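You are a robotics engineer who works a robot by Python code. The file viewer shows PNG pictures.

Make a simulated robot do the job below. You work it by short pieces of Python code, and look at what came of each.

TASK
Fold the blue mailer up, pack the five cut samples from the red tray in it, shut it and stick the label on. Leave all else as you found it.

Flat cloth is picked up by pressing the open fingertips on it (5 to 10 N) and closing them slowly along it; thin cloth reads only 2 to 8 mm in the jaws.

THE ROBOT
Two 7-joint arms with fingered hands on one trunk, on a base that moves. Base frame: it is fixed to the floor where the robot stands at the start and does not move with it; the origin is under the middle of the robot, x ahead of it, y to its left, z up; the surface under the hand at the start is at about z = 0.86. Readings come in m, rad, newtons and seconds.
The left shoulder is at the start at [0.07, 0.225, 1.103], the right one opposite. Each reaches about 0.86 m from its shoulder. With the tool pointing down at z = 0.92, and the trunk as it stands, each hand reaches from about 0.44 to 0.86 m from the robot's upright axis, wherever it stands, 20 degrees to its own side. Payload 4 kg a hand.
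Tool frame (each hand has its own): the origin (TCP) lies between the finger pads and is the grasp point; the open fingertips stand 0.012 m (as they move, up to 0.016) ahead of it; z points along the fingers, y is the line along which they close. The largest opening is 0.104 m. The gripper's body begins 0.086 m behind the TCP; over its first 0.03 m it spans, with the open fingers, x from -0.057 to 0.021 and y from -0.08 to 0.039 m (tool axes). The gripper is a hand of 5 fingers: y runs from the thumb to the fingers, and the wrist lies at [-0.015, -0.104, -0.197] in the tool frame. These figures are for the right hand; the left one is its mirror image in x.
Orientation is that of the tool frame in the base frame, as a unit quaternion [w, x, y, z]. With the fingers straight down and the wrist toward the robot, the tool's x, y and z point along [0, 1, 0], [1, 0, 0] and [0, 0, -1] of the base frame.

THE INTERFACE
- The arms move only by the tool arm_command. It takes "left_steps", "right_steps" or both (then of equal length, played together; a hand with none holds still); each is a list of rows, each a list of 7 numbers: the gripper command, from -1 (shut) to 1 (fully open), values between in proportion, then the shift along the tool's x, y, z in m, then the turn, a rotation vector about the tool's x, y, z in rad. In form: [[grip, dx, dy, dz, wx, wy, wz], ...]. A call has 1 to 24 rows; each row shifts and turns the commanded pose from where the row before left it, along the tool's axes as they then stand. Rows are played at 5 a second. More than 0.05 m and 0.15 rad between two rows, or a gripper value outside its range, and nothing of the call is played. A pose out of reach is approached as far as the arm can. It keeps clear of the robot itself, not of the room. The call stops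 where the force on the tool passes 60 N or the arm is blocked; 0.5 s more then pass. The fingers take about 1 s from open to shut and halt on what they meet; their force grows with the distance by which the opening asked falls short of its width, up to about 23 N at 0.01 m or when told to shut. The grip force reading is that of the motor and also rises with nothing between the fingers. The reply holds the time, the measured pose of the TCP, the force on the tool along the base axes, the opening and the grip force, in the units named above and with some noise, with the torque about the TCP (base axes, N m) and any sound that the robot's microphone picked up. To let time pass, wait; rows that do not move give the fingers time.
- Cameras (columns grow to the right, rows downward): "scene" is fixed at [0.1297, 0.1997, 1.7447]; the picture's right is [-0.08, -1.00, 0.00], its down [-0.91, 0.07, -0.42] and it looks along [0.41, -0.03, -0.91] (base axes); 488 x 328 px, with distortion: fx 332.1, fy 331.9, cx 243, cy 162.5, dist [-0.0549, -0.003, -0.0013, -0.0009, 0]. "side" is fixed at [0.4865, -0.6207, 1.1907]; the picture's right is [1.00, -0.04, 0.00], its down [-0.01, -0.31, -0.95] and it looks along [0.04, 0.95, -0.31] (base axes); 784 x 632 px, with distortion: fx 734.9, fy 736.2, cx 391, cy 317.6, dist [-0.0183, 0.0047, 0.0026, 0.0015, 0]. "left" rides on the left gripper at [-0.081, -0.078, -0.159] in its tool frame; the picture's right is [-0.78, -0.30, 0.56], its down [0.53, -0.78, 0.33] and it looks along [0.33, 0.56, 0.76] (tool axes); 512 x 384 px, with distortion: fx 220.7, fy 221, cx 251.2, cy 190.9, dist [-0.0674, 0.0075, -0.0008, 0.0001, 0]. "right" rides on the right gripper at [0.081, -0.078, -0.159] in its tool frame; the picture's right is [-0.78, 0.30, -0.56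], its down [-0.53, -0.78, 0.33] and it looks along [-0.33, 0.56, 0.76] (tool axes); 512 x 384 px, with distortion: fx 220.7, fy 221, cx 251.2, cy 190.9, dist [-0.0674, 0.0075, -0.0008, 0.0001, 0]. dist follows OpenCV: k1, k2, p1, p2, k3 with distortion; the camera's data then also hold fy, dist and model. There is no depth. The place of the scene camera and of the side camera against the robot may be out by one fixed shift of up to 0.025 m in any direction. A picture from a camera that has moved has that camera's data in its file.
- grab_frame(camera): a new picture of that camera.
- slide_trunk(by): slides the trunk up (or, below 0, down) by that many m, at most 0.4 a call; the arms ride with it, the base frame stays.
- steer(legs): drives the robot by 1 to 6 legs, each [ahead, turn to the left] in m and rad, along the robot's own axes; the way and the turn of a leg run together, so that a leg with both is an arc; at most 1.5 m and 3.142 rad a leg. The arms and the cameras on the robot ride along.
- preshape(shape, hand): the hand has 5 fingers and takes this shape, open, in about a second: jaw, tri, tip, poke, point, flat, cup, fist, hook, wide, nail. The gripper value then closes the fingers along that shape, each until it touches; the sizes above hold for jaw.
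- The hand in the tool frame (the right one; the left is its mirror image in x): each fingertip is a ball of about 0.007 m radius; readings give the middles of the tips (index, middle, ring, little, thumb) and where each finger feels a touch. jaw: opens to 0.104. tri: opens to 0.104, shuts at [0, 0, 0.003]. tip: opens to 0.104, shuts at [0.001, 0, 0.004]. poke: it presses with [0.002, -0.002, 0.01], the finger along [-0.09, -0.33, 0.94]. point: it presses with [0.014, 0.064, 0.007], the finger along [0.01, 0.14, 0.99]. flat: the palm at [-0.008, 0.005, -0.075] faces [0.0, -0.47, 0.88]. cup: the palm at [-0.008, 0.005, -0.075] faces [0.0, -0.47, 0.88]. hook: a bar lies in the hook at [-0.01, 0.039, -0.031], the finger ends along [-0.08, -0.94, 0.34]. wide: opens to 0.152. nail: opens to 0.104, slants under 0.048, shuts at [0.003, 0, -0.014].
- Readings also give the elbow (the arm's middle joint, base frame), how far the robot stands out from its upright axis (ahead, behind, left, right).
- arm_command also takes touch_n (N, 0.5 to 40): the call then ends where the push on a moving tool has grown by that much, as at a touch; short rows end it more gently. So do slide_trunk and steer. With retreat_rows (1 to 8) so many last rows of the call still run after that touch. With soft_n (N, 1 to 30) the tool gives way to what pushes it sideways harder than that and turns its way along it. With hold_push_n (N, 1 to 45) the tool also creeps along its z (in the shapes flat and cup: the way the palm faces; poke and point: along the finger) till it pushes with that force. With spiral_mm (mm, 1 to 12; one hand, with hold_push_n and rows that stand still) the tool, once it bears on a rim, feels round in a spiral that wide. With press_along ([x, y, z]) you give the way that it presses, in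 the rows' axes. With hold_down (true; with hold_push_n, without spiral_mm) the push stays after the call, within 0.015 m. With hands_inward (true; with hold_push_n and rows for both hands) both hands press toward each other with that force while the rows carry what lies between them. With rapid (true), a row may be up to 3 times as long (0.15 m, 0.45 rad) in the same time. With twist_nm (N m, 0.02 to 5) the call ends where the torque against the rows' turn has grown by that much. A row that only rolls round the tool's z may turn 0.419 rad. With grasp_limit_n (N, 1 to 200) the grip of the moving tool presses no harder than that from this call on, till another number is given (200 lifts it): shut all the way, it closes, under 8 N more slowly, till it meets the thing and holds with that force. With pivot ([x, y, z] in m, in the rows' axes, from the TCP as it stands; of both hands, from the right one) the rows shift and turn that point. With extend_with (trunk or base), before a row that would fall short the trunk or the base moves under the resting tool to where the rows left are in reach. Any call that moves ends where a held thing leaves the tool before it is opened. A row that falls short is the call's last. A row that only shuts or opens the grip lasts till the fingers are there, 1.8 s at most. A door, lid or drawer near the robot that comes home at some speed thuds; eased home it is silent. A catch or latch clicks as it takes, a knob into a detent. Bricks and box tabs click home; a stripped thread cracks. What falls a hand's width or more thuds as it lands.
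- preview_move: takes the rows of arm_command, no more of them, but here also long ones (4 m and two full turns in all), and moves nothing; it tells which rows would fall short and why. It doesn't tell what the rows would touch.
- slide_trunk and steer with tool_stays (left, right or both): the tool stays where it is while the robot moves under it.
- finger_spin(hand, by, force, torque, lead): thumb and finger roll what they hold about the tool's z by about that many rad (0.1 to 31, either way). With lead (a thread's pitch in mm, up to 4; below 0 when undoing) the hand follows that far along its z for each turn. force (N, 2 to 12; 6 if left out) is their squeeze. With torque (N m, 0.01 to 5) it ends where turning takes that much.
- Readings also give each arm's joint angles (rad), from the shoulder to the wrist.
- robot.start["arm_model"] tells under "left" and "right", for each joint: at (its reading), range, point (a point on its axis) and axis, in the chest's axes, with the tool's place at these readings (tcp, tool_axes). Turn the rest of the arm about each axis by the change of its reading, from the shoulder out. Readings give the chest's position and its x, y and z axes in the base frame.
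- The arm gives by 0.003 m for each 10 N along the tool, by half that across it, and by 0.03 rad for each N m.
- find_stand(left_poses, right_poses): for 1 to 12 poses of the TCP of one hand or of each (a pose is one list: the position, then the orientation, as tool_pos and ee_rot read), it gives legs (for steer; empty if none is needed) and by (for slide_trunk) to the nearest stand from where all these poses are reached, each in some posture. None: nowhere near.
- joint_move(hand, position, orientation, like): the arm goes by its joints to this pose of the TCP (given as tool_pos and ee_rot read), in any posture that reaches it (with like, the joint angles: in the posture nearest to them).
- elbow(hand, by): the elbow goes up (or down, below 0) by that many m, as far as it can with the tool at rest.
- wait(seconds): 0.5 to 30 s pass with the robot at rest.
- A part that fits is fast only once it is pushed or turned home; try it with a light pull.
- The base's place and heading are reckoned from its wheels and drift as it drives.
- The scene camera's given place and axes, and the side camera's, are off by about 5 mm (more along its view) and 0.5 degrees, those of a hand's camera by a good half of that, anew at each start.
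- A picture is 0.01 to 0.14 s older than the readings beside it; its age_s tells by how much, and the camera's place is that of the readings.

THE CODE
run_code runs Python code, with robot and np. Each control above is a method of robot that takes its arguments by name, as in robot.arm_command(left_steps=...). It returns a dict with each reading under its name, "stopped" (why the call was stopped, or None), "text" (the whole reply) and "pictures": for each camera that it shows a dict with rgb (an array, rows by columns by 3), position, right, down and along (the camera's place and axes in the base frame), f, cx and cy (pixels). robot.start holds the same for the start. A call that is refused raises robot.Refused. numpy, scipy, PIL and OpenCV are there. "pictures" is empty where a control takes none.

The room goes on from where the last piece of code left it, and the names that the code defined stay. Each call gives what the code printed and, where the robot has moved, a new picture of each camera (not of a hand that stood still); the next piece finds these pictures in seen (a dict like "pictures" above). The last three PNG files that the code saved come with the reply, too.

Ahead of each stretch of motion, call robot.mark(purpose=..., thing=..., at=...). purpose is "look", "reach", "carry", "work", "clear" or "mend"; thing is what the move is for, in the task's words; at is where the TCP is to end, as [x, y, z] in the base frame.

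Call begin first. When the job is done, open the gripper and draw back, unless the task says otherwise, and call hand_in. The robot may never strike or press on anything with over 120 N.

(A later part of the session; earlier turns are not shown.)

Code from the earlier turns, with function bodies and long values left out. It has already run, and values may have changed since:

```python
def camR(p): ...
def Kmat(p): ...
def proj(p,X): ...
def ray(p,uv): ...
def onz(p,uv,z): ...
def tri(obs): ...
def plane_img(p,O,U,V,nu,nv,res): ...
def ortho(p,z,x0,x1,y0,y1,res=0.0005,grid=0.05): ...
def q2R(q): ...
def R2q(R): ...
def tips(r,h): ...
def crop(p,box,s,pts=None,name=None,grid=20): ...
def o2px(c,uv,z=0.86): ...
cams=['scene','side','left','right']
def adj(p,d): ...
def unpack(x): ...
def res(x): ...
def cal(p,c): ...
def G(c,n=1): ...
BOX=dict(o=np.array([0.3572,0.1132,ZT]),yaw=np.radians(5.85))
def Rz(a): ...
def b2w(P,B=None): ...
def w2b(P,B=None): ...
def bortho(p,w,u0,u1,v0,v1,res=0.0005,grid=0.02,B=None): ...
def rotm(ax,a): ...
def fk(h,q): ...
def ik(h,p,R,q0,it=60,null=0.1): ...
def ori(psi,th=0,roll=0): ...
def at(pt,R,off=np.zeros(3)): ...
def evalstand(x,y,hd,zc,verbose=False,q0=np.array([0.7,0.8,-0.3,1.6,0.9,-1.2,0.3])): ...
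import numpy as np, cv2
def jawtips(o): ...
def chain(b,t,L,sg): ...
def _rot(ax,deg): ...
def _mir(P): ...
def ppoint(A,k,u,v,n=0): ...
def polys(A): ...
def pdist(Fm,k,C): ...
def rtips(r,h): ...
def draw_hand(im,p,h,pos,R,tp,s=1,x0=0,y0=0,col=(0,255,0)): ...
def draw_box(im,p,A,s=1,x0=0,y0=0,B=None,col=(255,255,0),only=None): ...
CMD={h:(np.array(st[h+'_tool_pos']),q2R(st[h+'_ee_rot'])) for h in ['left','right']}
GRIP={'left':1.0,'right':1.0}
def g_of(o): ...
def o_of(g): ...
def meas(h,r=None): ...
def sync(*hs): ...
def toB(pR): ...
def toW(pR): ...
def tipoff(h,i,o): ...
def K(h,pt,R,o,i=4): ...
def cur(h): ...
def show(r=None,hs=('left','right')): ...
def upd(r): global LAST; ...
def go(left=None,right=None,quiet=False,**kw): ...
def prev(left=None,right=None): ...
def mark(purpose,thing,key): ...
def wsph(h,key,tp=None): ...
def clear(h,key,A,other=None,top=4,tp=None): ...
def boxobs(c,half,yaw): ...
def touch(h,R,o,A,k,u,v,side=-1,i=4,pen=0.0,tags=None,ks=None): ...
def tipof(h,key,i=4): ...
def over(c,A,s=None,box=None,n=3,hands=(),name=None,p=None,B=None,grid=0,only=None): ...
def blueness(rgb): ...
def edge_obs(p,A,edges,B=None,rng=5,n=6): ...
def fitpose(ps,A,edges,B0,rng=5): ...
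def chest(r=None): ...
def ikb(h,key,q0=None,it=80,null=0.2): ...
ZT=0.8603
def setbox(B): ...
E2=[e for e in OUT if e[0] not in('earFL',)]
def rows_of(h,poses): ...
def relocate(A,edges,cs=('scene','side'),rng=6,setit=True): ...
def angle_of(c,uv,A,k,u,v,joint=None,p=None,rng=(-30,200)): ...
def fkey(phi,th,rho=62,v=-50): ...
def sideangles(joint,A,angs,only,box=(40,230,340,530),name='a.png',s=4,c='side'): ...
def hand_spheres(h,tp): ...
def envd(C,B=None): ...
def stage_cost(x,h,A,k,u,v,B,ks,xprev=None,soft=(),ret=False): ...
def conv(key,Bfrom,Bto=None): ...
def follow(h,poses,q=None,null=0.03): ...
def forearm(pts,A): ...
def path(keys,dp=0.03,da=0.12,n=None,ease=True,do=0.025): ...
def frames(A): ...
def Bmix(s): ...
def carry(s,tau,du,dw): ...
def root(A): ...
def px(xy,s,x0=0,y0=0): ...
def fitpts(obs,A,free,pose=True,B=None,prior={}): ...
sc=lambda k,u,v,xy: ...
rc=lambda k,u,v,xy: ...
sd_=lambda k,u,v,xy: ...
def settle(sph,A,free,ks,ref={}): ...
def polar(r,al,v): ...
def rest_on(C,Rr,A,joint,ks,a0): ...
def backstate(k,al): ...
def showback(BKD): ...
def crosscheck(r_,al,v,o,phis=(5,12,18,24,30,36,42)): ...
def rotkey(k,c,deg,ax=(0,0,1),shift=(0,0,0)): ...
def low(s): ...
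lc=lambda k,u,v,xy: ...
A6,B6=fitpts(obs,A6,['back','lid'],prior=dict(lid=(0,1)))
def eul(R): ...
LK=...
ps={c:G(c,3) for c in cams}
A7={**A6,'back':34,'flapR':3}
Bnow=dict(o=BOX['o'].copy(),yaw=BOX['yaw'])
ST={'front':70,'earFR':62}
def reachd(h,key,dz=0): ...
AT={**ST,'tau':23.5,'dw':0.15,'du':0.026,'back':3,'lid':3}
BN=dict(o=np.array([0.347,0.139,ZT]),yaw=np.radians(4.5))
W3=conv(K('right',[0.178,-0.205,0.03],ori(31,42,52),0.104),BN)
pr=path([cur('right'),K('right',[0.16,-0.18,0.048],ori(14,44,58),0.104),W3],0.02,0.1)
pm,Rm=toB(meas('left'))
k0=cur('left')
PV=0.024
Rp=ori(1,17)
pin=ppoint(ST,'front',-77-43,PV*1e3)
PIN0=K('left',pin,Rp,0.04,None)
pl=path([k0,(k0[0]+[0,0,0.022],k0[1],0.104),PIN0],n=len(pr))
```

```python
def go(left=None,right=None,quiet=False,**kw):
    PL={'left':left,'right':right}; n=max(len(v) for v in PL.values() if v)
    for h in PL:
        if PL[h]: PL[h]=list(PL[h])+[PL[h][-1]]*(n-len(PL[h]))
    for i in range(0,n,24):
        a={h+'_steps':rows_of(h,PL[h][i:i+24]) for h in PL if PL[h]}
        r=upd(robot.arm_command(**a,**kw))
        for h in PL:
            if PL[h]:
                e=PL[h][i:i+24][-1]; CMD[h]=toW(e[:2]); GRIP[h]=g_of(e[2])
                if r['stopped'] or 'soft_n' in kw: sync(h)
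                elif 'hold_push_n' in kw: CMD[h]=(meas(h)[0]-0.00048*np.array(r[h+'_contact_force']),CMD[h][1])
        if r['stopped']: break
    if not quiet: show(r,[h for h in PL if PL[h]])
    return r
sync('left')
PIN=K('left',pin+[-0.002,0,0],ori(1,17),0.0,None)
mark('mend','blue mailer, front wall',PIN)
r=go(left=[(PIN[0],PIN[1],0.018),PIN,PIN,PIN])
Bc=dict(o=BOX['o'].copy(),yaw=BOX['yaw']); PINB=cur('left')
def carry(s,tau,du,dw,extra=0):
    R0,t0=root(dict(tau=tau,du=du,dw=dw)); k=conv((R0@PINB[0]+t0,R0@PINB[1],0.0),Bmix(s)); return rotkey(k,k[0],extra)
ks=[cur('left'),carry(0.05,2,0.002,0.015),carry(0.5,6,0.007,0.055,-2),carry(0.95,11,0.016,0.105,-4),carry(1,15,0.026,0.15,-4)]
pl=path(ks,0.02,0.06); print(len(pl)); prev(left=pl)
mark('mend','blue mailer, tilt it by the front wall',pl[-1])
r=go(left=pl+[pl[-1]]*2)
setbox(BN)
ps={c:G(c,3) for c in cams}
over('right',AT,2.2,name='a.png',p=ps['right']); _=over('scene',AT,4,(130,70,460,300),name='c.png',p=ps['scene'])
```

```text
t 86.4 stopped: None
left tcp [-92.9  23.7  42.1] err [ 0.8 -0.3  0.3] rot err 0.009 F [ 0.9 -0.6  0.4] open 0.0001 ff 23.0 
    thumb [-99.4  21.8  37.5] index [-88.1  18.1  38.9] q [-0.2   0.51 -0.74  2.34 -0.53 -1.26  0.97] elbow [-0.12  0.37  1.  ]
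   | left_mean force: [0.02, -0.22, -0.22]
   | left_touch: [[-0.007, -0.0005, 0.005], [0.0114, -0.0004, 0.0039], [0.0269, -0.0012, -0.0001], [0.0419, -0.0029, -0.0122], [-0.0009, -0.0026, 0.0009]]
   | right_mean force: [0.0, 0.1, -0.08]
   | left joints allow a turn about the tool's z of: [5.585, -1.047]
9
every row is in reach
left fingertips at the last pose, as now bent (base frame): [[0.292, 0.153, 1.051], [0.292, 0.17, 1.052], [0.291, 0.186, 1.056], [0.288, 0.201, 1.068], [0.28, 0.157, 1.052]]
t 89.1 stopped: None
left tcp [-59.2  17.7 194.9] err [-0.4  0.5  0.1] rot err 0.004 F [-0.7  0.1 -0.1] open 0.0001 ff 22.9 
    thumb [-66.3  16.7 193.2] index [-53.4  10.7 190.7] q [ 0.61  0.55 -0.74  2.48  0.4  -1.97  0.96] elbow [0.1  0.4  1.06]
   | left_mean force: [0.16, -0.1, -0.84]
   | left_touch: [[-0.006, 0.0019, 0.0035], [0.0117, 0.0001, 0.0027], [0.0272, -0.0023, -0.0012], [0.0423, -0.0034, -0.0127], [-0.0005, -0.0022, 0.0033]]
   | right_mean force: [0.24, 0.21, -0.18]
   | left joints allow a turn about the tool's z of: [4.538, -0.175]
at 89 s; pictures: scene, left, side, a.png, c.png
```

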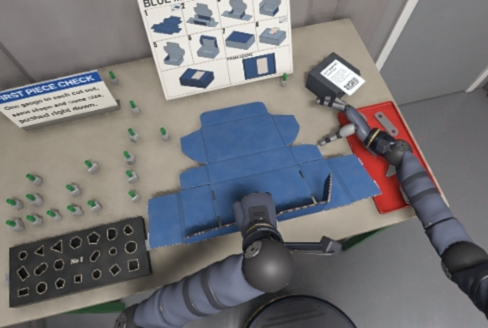

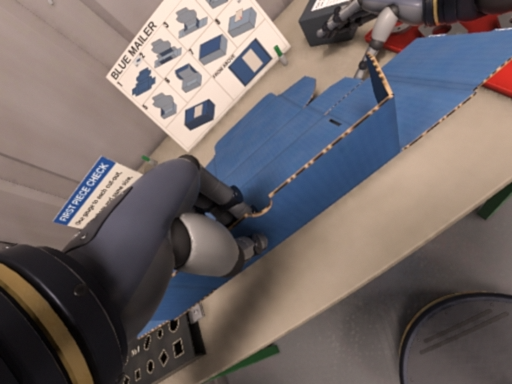

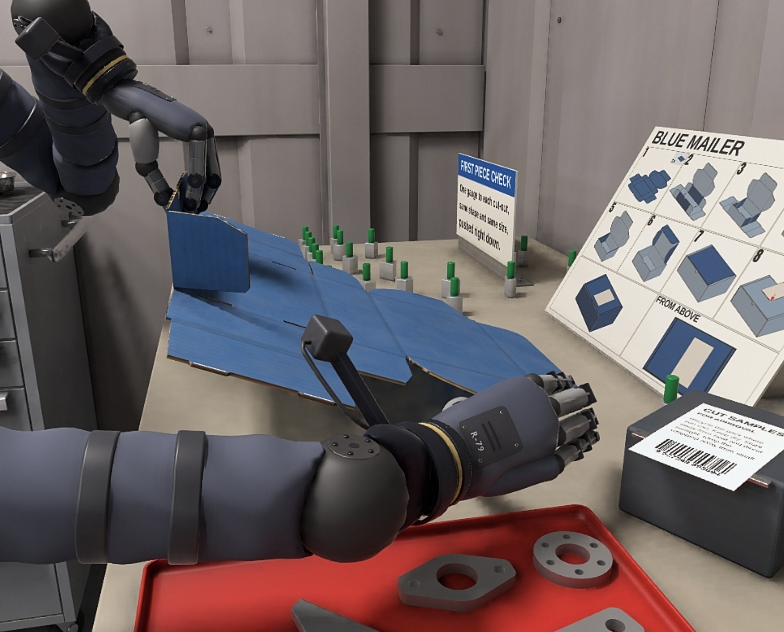

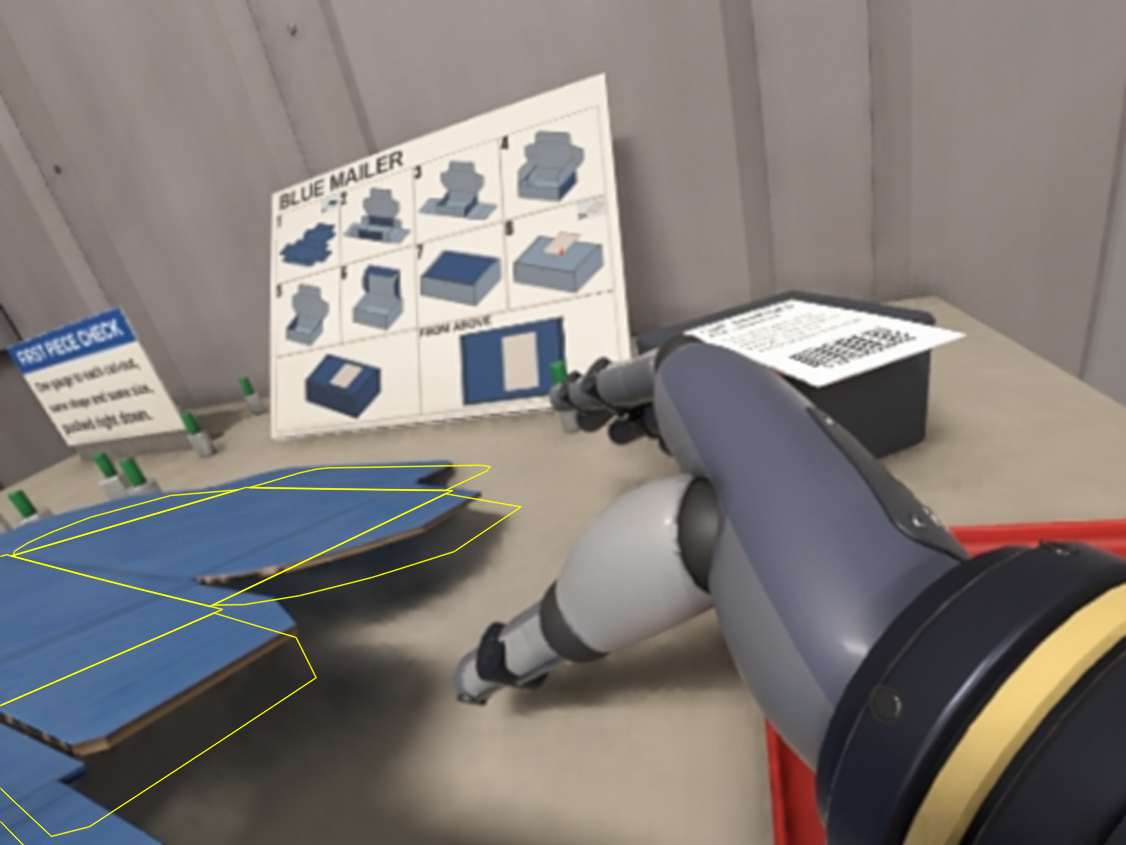

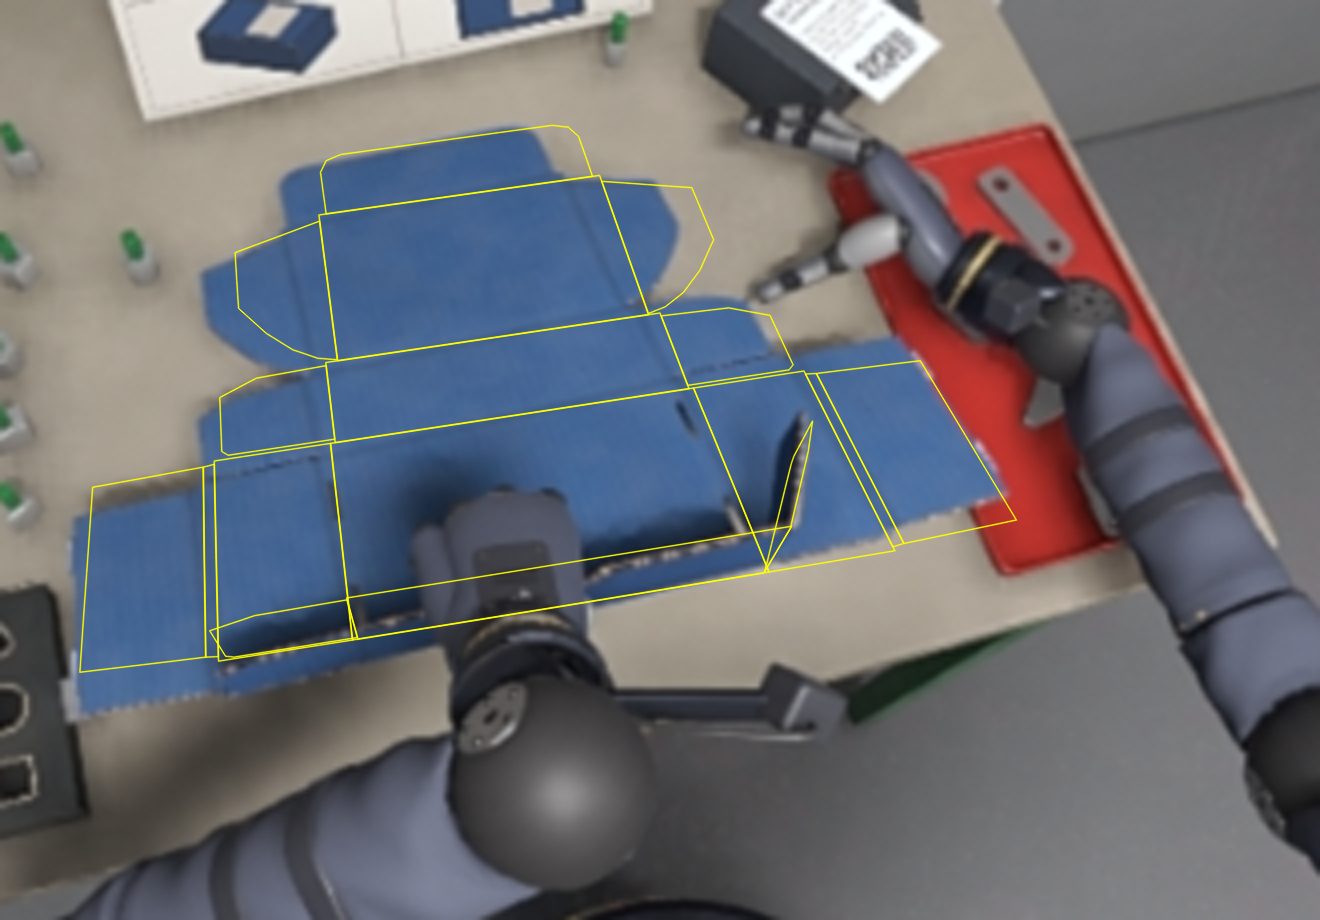

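```python
obs=[sc('inL',70,268.5,(74,520)),sc('inL',-70,268.5,(80,718)),sc('inR',70,-268.5,(896,337)),sc('inR',-70,-268.5,(1003,490)),sc('flapL',271,171,(202,273)),sc('flapR',271,-171,(654,179)),sc('flapR',213,-171,(678,229)),
 sc('earBL',132,187,(198,421)),sc('earBR',132,-187,(751,303)),
 rc('lid',150,-107,(196,580)),rc('flapR',271,-171,(480,492)),rc('flapR',213,-171,(427,527)),rc('earBR',132,-187,(296,628)),rc('outR',77,-192,(83,763)),
 (ps['side'],'inR',-70,-268.5,np.array([167,356])),(ps['side'],'lid',150,-107,np.array([407,357])),(ps['side'],'front',-150,-115,np.array([168,211]))]
A8,B8=fitpts(obs,{**AT},['tau','dw','roll','back','lid','front'],prior=dict(back=(2,1),lid=(2,1),dw=(0.15,0.002)))
setbox(B8)
print(ppoint(A8,'flapR',225,-171),ppoint(A8,'tuck',366,0),ppoint(A8,'front',-77,0),b2w([-0.07,0.272,0]))
for ut,o in [(0.222,(28,41,54)),(0.222,(24,42,54)),(0.222,(22,44,52)),(0.222,(26,46,52)),(0.218,(24,42,54))]:
    k=K('right',[ut+0.005,-0.147,0.0125],ori(*o),0.104); (q,e,pts),=follow('right',[k]); print(ut,o,round(reachd('right',k),3),round(e,4),clear('right',k,A8,None,6),forearm(pts,A8))
over('right',A8,2.2,name='a.png',p=ps['right']); _=over('scene',A8,4,(130,70,460,300),name='c.png',p=ps['scene'])
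```

```text
{'tau': 21.1, 'dw': 0.1475, 'roll': 0.3, 'back': 1.0, 'lid': 2.0, 'front': 69.9} o [0.3424 0.1438 0.8603] yaw 8.89 res [ 0.1  0.2  0.1 -0.5 -0.4  0.  -0.5  1.5 -0.4  0.1 -0.   0.1  0.5  0.1 -0.4 -0.2 -2.2 -0.5 -1.4  0.8  2.1 -0.2 -1.9  0.3  2.6 -2.2  0.9  0.3 -0.7 -0.3 -2.3 -0.8 -0.
 -0.7 -1.   0.  -1.2]
[ 0.2322 -0.171   0.0444] [ 0.3666 -0.0001  0.0014] [-0.051   0.      0.1489] [0.2312 0.4017 0.8603]
0.222 (28, 41, 54) 0.648 0.0483 flapR/thumb2 2 table/thumb3 4 flapR/thumb3 9 tray/wrist 11 inR/wrist 25 disp/palm 32 (np.float64(0.00938851054702694), 'inR')
0.222 (24, 42, 54) 0.637 0.0 flapR/thumb2 3 table/thumb3 4 tray/wrist 9 flapR/thumb3 10 inR/wrist 10 disp/palm 32 (np.float64(-0.000831891319620845), 'inR')
0.222 (22, 44, 52) 0.627 0.0 inR/wrist -2 flapR/thumb2 3 table/thumb3 3 tray/wrist 10 flapR/thumb3 10 disp/palm 35 (np.float64(-0.005601811068249939), 'inR')
0.222 (26, 46, 52) 0.634 0.0 table/thumb3 3 flapR/thumb2 3 tray/wrist 6 inR/wrist 7 flapR/thumb3 10 disp/palm 34 (np.float64(-0.0037935385467723418), 'inR')
0.218 (24, 42, 54) 0.633 0.0 table/thumb3 4 flapR/thumb2 4 inR/wrist 8 tray/wrist 9 flapR/thumb3 11 disp/palm 34 (np.float64(-1.6595119158975546e-05), 'inR')
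at 89 s; pictures: a.png, c.png
```

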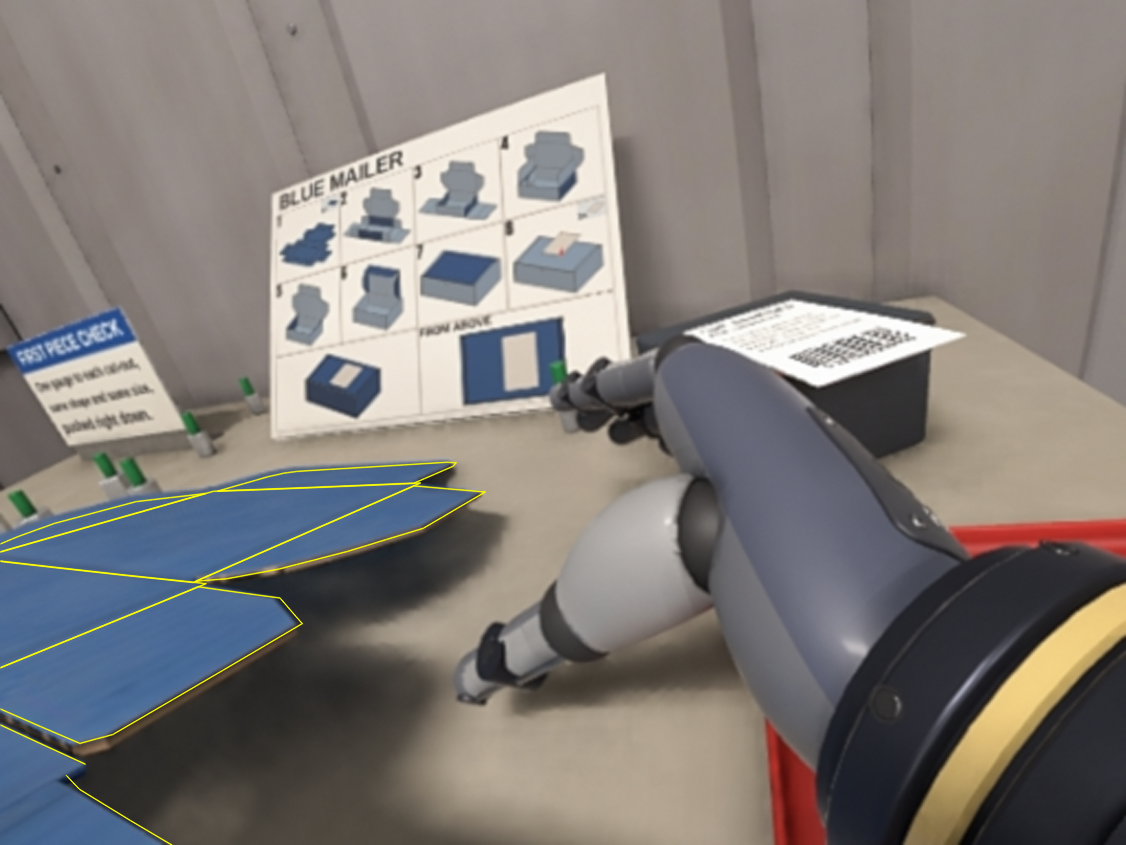

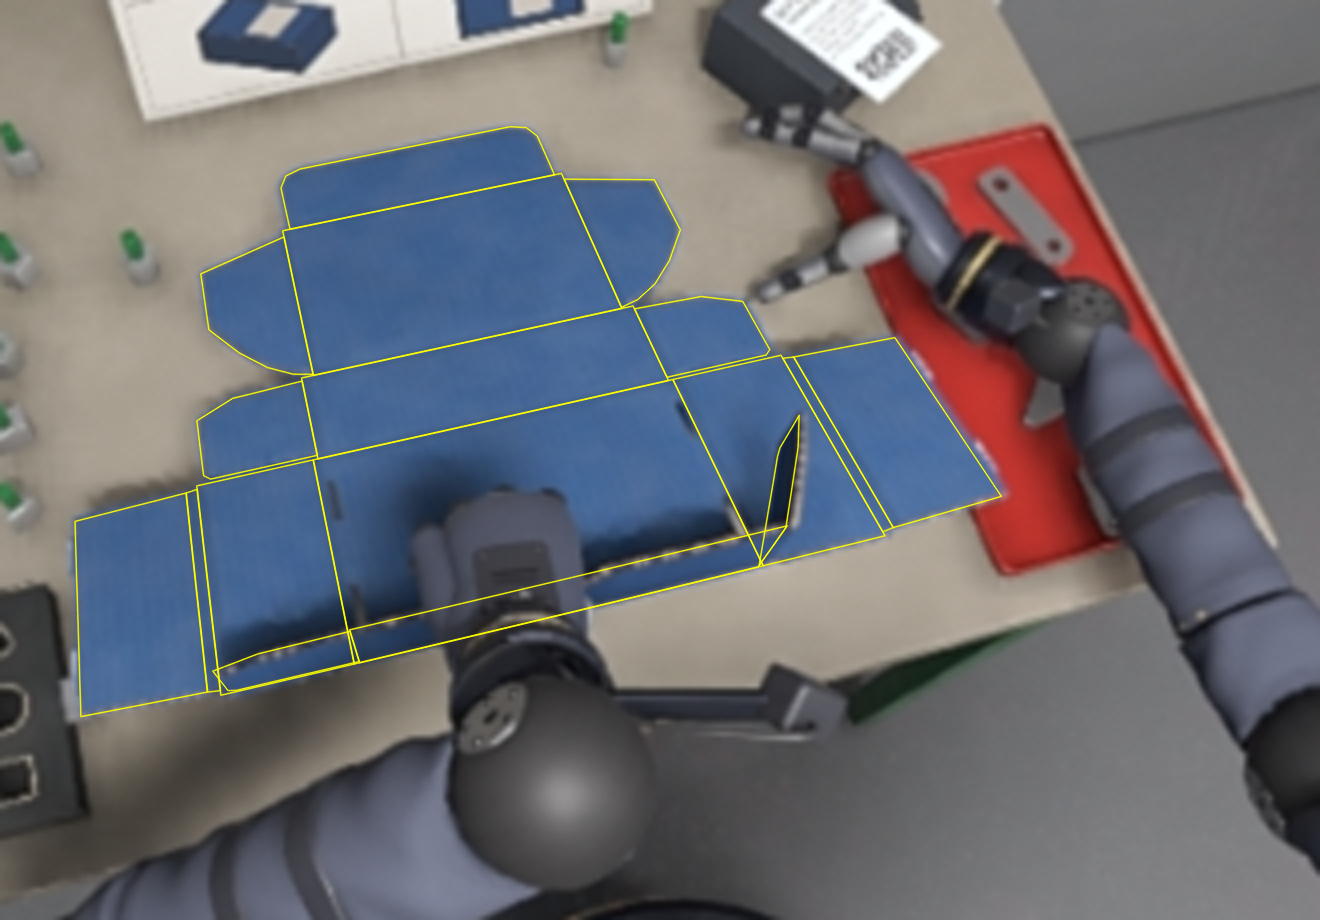

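```python
k0=cur('left'); kl=rotkey(k0,[-0.051,0,0.149],-8.5,shift=[0.003,0.002,0])
pl=path([k0,kl],n=5); prev(left=pl)
mark('mend','blue mailer, tilt it by the front wall',kl)
r=go(left=pl+[kl])
ps={c:G(c,3) for c in cams}
Bg=dict(o=b2w(rotkey(([0,0,0],np.eye(3),0),[-0.051,0,0],-4.5,shift=[0.003,0.002,0])[0]),yaw=BOX['yaw']-np.radians(4.5))
over('right',A8,2.2,name='a.png',p=ps['right'],B=Bg); _=over('scene',A8,4,(130,70,460,300),name='c.png',p=ps['scene'],B=Bg)
```

```text
every row is in reach
left fingertips at the last pose, as now bent (base frame): [[0.299, 0.155, 1.051], [0.299, 0.173, 1.052], [0.3, 0.189, 1.056], [0.299, 0.203, 1.067], [0.287, 0.161, 1.053]]
t 90.4 stopped: None
left tcp [-45.   25.6 195. ] err [-0.5  1.   0.2] rot err 0.005 F [ 0.7  0.4 -0.4] open 0.0001 ff 23.2 
    thumb [-52.1  25.8 193.3] index [-40.3  17.5 190.7] q [ 0.59  0.61 -0.69  2.47  0.51 -1.84  0.83] elbow [0.09 0.42 1.07]
   | left_touch: [[-0.0066, 0.0021, 0.004], [0.0111, -0.0014, 0.0035], [0.0268, -0.0029, -0.0007], [0.0412, -0.004, -0.0132], [-0.0001, -0.002, 0.0034]]
   | left joints allow a turn about the tool's z of: [4.363, -0.349]
at 90 s; pictures: scene, left, side, a.png, c.png
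```

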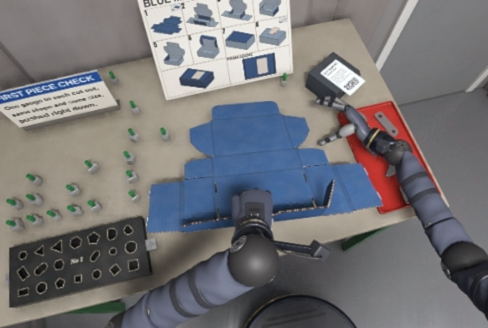

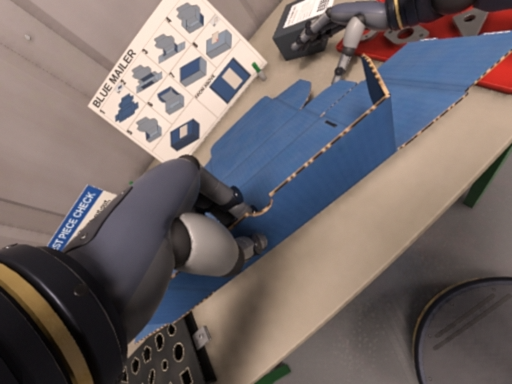

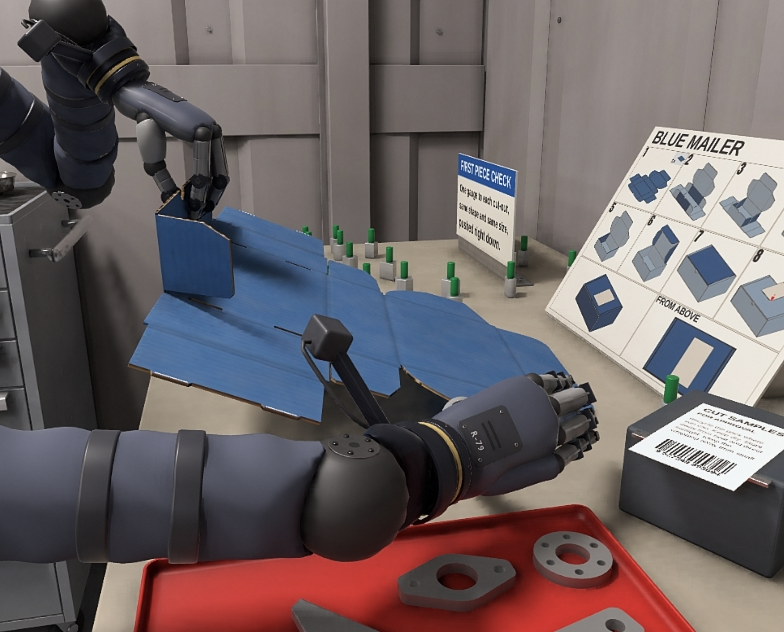

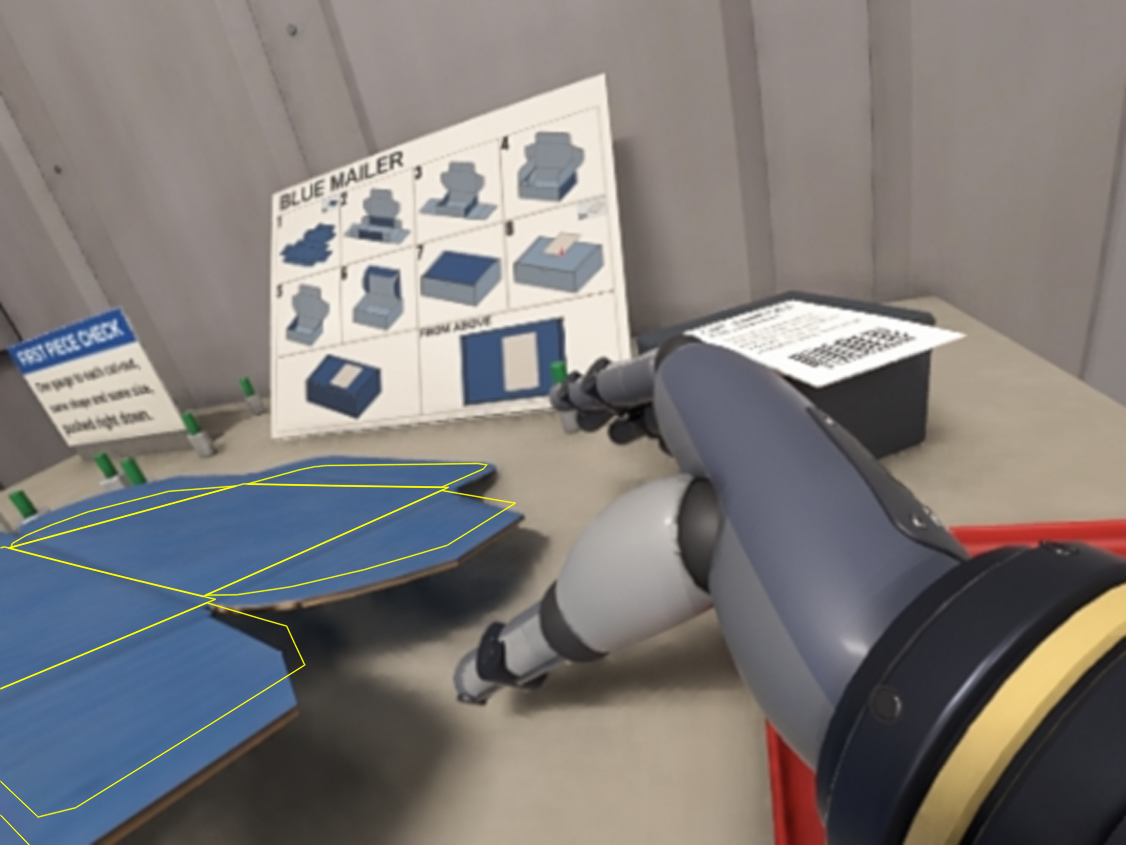

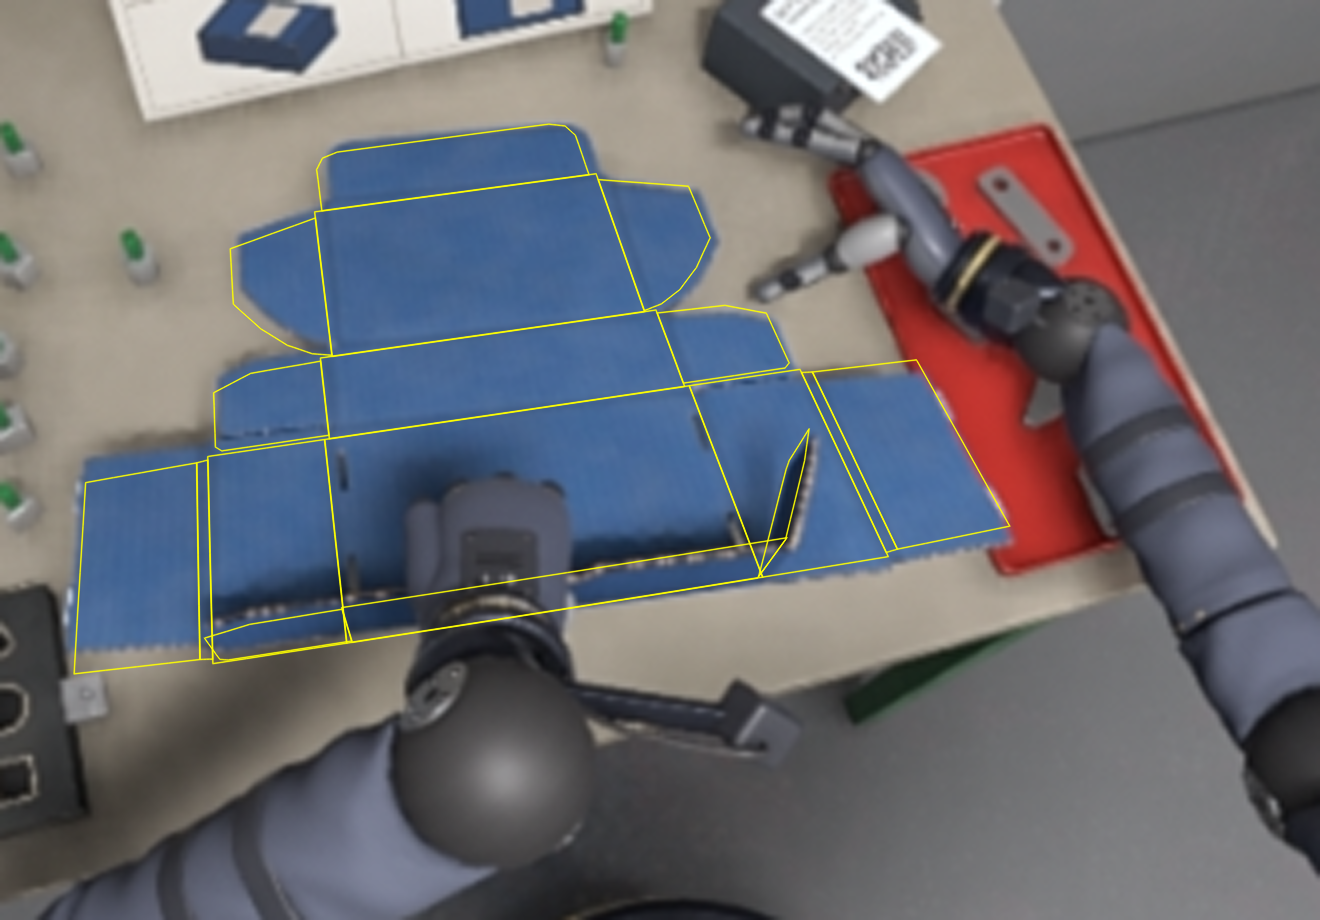

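```python
obs=[sc('inL',70,268.5,(85,457)),sc('inL',-70,268.5,(72,648)),sc('inR',70,-268.5,(921,373)),sc('inR',-70,-268.5,(1012,540)),sc('flapL',271,171,(238,235)),sc('flapR',271,-171,(696,191)),sc('flapR',213,-171,(718,242)),
 sc('earBL',132,187,(216,379)),sc('earBR',132,-187,(768,317)),
 rc('lid',150,-107,(203,607)),rc('flapR',271,-171,(523,516)),rc('flapR',213,-171,(459,562)),rc('earBR',132,-187,(297,709)),
 (ps['side'],'inR',-70,-268.5,np.array([128,365])),(ps['side'],'inR',70,-268.5,np.array([320,421])),(ps['side'],'lid',150,-107,np.array([400,367])),(ps['side'],'front',-150,-115,np.array([156,213]))]
A9,B9=fitpts(obs,{**A8},['tau','dw','roll','back','lid','front'],B=Bg,prior=dict(back=(1,1),lid=(2,1),dw=(0.148,0.002)))
setbox(B9)
print(ppoint(A9,'flapR',222,-171),ppoint(A9,'tuck',361,-96),ppoint(A9,'tuck',361,96),ppoint(A9,'front',-77,0),b2w([-0.07,0.272,0]),b2w([0,0.272,0]))
print(eul(cur('left')[1]))
for ut,o in [(0.222,(28,41,54)),(0.222,(30,42,56)),(0.222,(30,40,58))]:
    k=K('right',[ut+0.005,-0.147,0.0115],ori(*o),0.104); (q,e,pts),=follow('right',[k]); print(ut,o,round(reachd('right',k),3),round(e,4),clear('right',k,A9,None,6),forearm(pts,A9))
```

```text
{'tau': 20.9, 'dw': 0.1485, 'roll': 1.9, 'back': 0.3, 'lid': 2.4, 'front': 69.4} o [0.3463 0.1421 0.8603] yaw 2.95 res [ 0.   1.  -1.1  1.  -0.2  0.4 -1.   0.9  0.   0.1  0.5  0.6  0.   0.8  0.2 -0.4  1.   1.3  0.6  0.3  0.7 -0.1 -2.3  0.1  3.1 -5.   0.4 -0.2 -1.9  0.7 -0.9 -1.4 -0.
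 -0.1 -0.7  0.4  0.2]
[ 0.2275 -0.171   0.0414] [ 0.3605 -0.0963  0.0004] [0.3628 0.0956 0.0064] [-0.051   0.      0.1499] [0.2624 0.4101 0.8603] [0.3323 0.4137 0.8603]
[-10.    2.    0.3]
0.222 (28, 41, 54) 0.624 0.0 flapR/thumb2 -0 table/thumb3 3 flapR/thumb3 6 tray/wrist 10 disp/palm 21 inR/wrist 25 (np.float64(0.013589881384395729), 'inR')
0.222 (30, 42, 56) 0.63 0.0 flapR/thumb2 1 table/thumb3 3 tray/wrist 5 flapR/thumb3 7 disp/palm 18 inR/wrist 32 (np.float64(0.009531245303030442), 'obst')
0.222 (30, 40, 58) 0.636 0.0 flapR/thumb2 1 table/thumb3 3 tray/flange 4 flapR/thumb3 7 disp/palm 16 inR/wrist 39 (np.float64(0.008853460781867481), 'obst')
at 90 s; pictures: none, as the robot has not moved
```

```python
INS=K('right',[0.227,-0.147,0.012],ori(28,41,53),0.104)
I1=K('right',[0.207,-0.186,0.017],ori(29,41,53),0.104)
pr=path([cur('right'),I1,INS],0.014)
for k in pr: print(clear('right',k,A9,None,4))
prev(right=pr)
k0=cur('left'); crease=np.array([-0.051,0,0.1499])
def low(s): 
    k=rotkey(k0,crease,-13*s,(0,1,0)); k=rotkey(k,crease,4*s); return (k[0]+np.array([-0.018*(1-(1-s)**2),-0.004*s,-0.148*s]),k[1],0.0)
pl=path([k0]+[low(s) for s in (0.25,0.5,0.75,1)],0.017,0.06); print(len(pl),pl[-1][0],eul(pl[-1][1]))
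mark('mend','blue mailer, back wall',INS)
r=go(right=pr,quiet=True)
mark('carry','blue mailer, set the front edge down',pl[-1])
r=go(left=pl+[pl[-1]]*2,quiet=True); show()
setbox(dict(o=b2w([0.008,-0.003,0]),yaw=BOX['yaw']+np.radians(0.6)))
A10={**ST,'front':80,'tau':-7,'dw':0.002,'back':0}
ps={c:G(c,3) for c in cams}
over('right',A10,2.2,name='a.png',p=ps['right']); _=over('scene',A10,4,(130,70,460,300),name='c.png',p=ps['scene'])
```

```text
disp/little2 16 table/thumb3 18 tray/flange 26 label/little1 27
disp/little2 11 table/thumb3 12 tray/flange 20 label/palm 27
table/thumb3 8 disp/little2 8 tray/flange 15 label/palm 24
table/thumb3 6 disp/little1 9 tray/flange 13 flapR/thumb3 18
table/thumb3 4 flapR/thumb2 10 flapR/thumb3 11 tray/flange 11
flapR/thumb2 3 table/thumb3 3 flapR/thumb3 6 tray/flange 11
flapR/thumb2 -1 table/thumb3 3 flapR/thumb3 6 tray/wrist 12
every row is in reach
right fingertips at the last pose, as now bent (base frame): [[0.687, 0.004, 0.924], [0.692, -0.004, 0.909], [0.697, -0.015, 0.899], [0.693, -0.04, 0.893], [0.58, 0.007, 0.873]]
10 [-0.0802  0.017   0.0457] [-5.7 14.8  2.5]
t 95.6 stopped: None
left tcp [-80.4  17.1  45. ] err [-0.2  0.1 -0.7] rot err 0.008 F [-0.1 -0.9  0. ] open 0.0001 ff 22.9 
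    thumb [-86.5  18.1  40.6] index [-75.6  11.1  42.4] q [ 0.11  0.73 -0.98  2.35 -0.31 -1.29  1.05] elbow [-0.04  0.44  1.03]
right tcp [ 282.1 -152.5   37.9] err [1.9 2.5 1.7] rot err 0.004 F [ 0.6 -0.2 -1.4] open 0.0964 ff 0.0 
    thumb [ 230.  -145.9   14.4] index [ 335.4 -153.4   64.7] q [ 0.68  0.04 -0.14  0.6   1.92 -0.57 -0.99] elbow [ 0.21 -0.21  1.05]
   | left_mean force: [-0.13, 0.07, 0.38]
   | left_touch: [[-0.0065, 0.0018, 0.0044], [0.0087, -0.0014, 0.0035], [0.0253, -0.0031, -0.0013], -, [0.0014, -0.0025, 0.0027]]
   | right_mean force: [0.09, -0.09, -0.54]
   | right_touch: [-, -, -, -, [0.0091, -0.049, -0.0271]]
   | left joints allow a turn about the tool's z of: [5.411, -1.571]
at 96 s; pictures: scene, right, left, side, a.png, c.png
```

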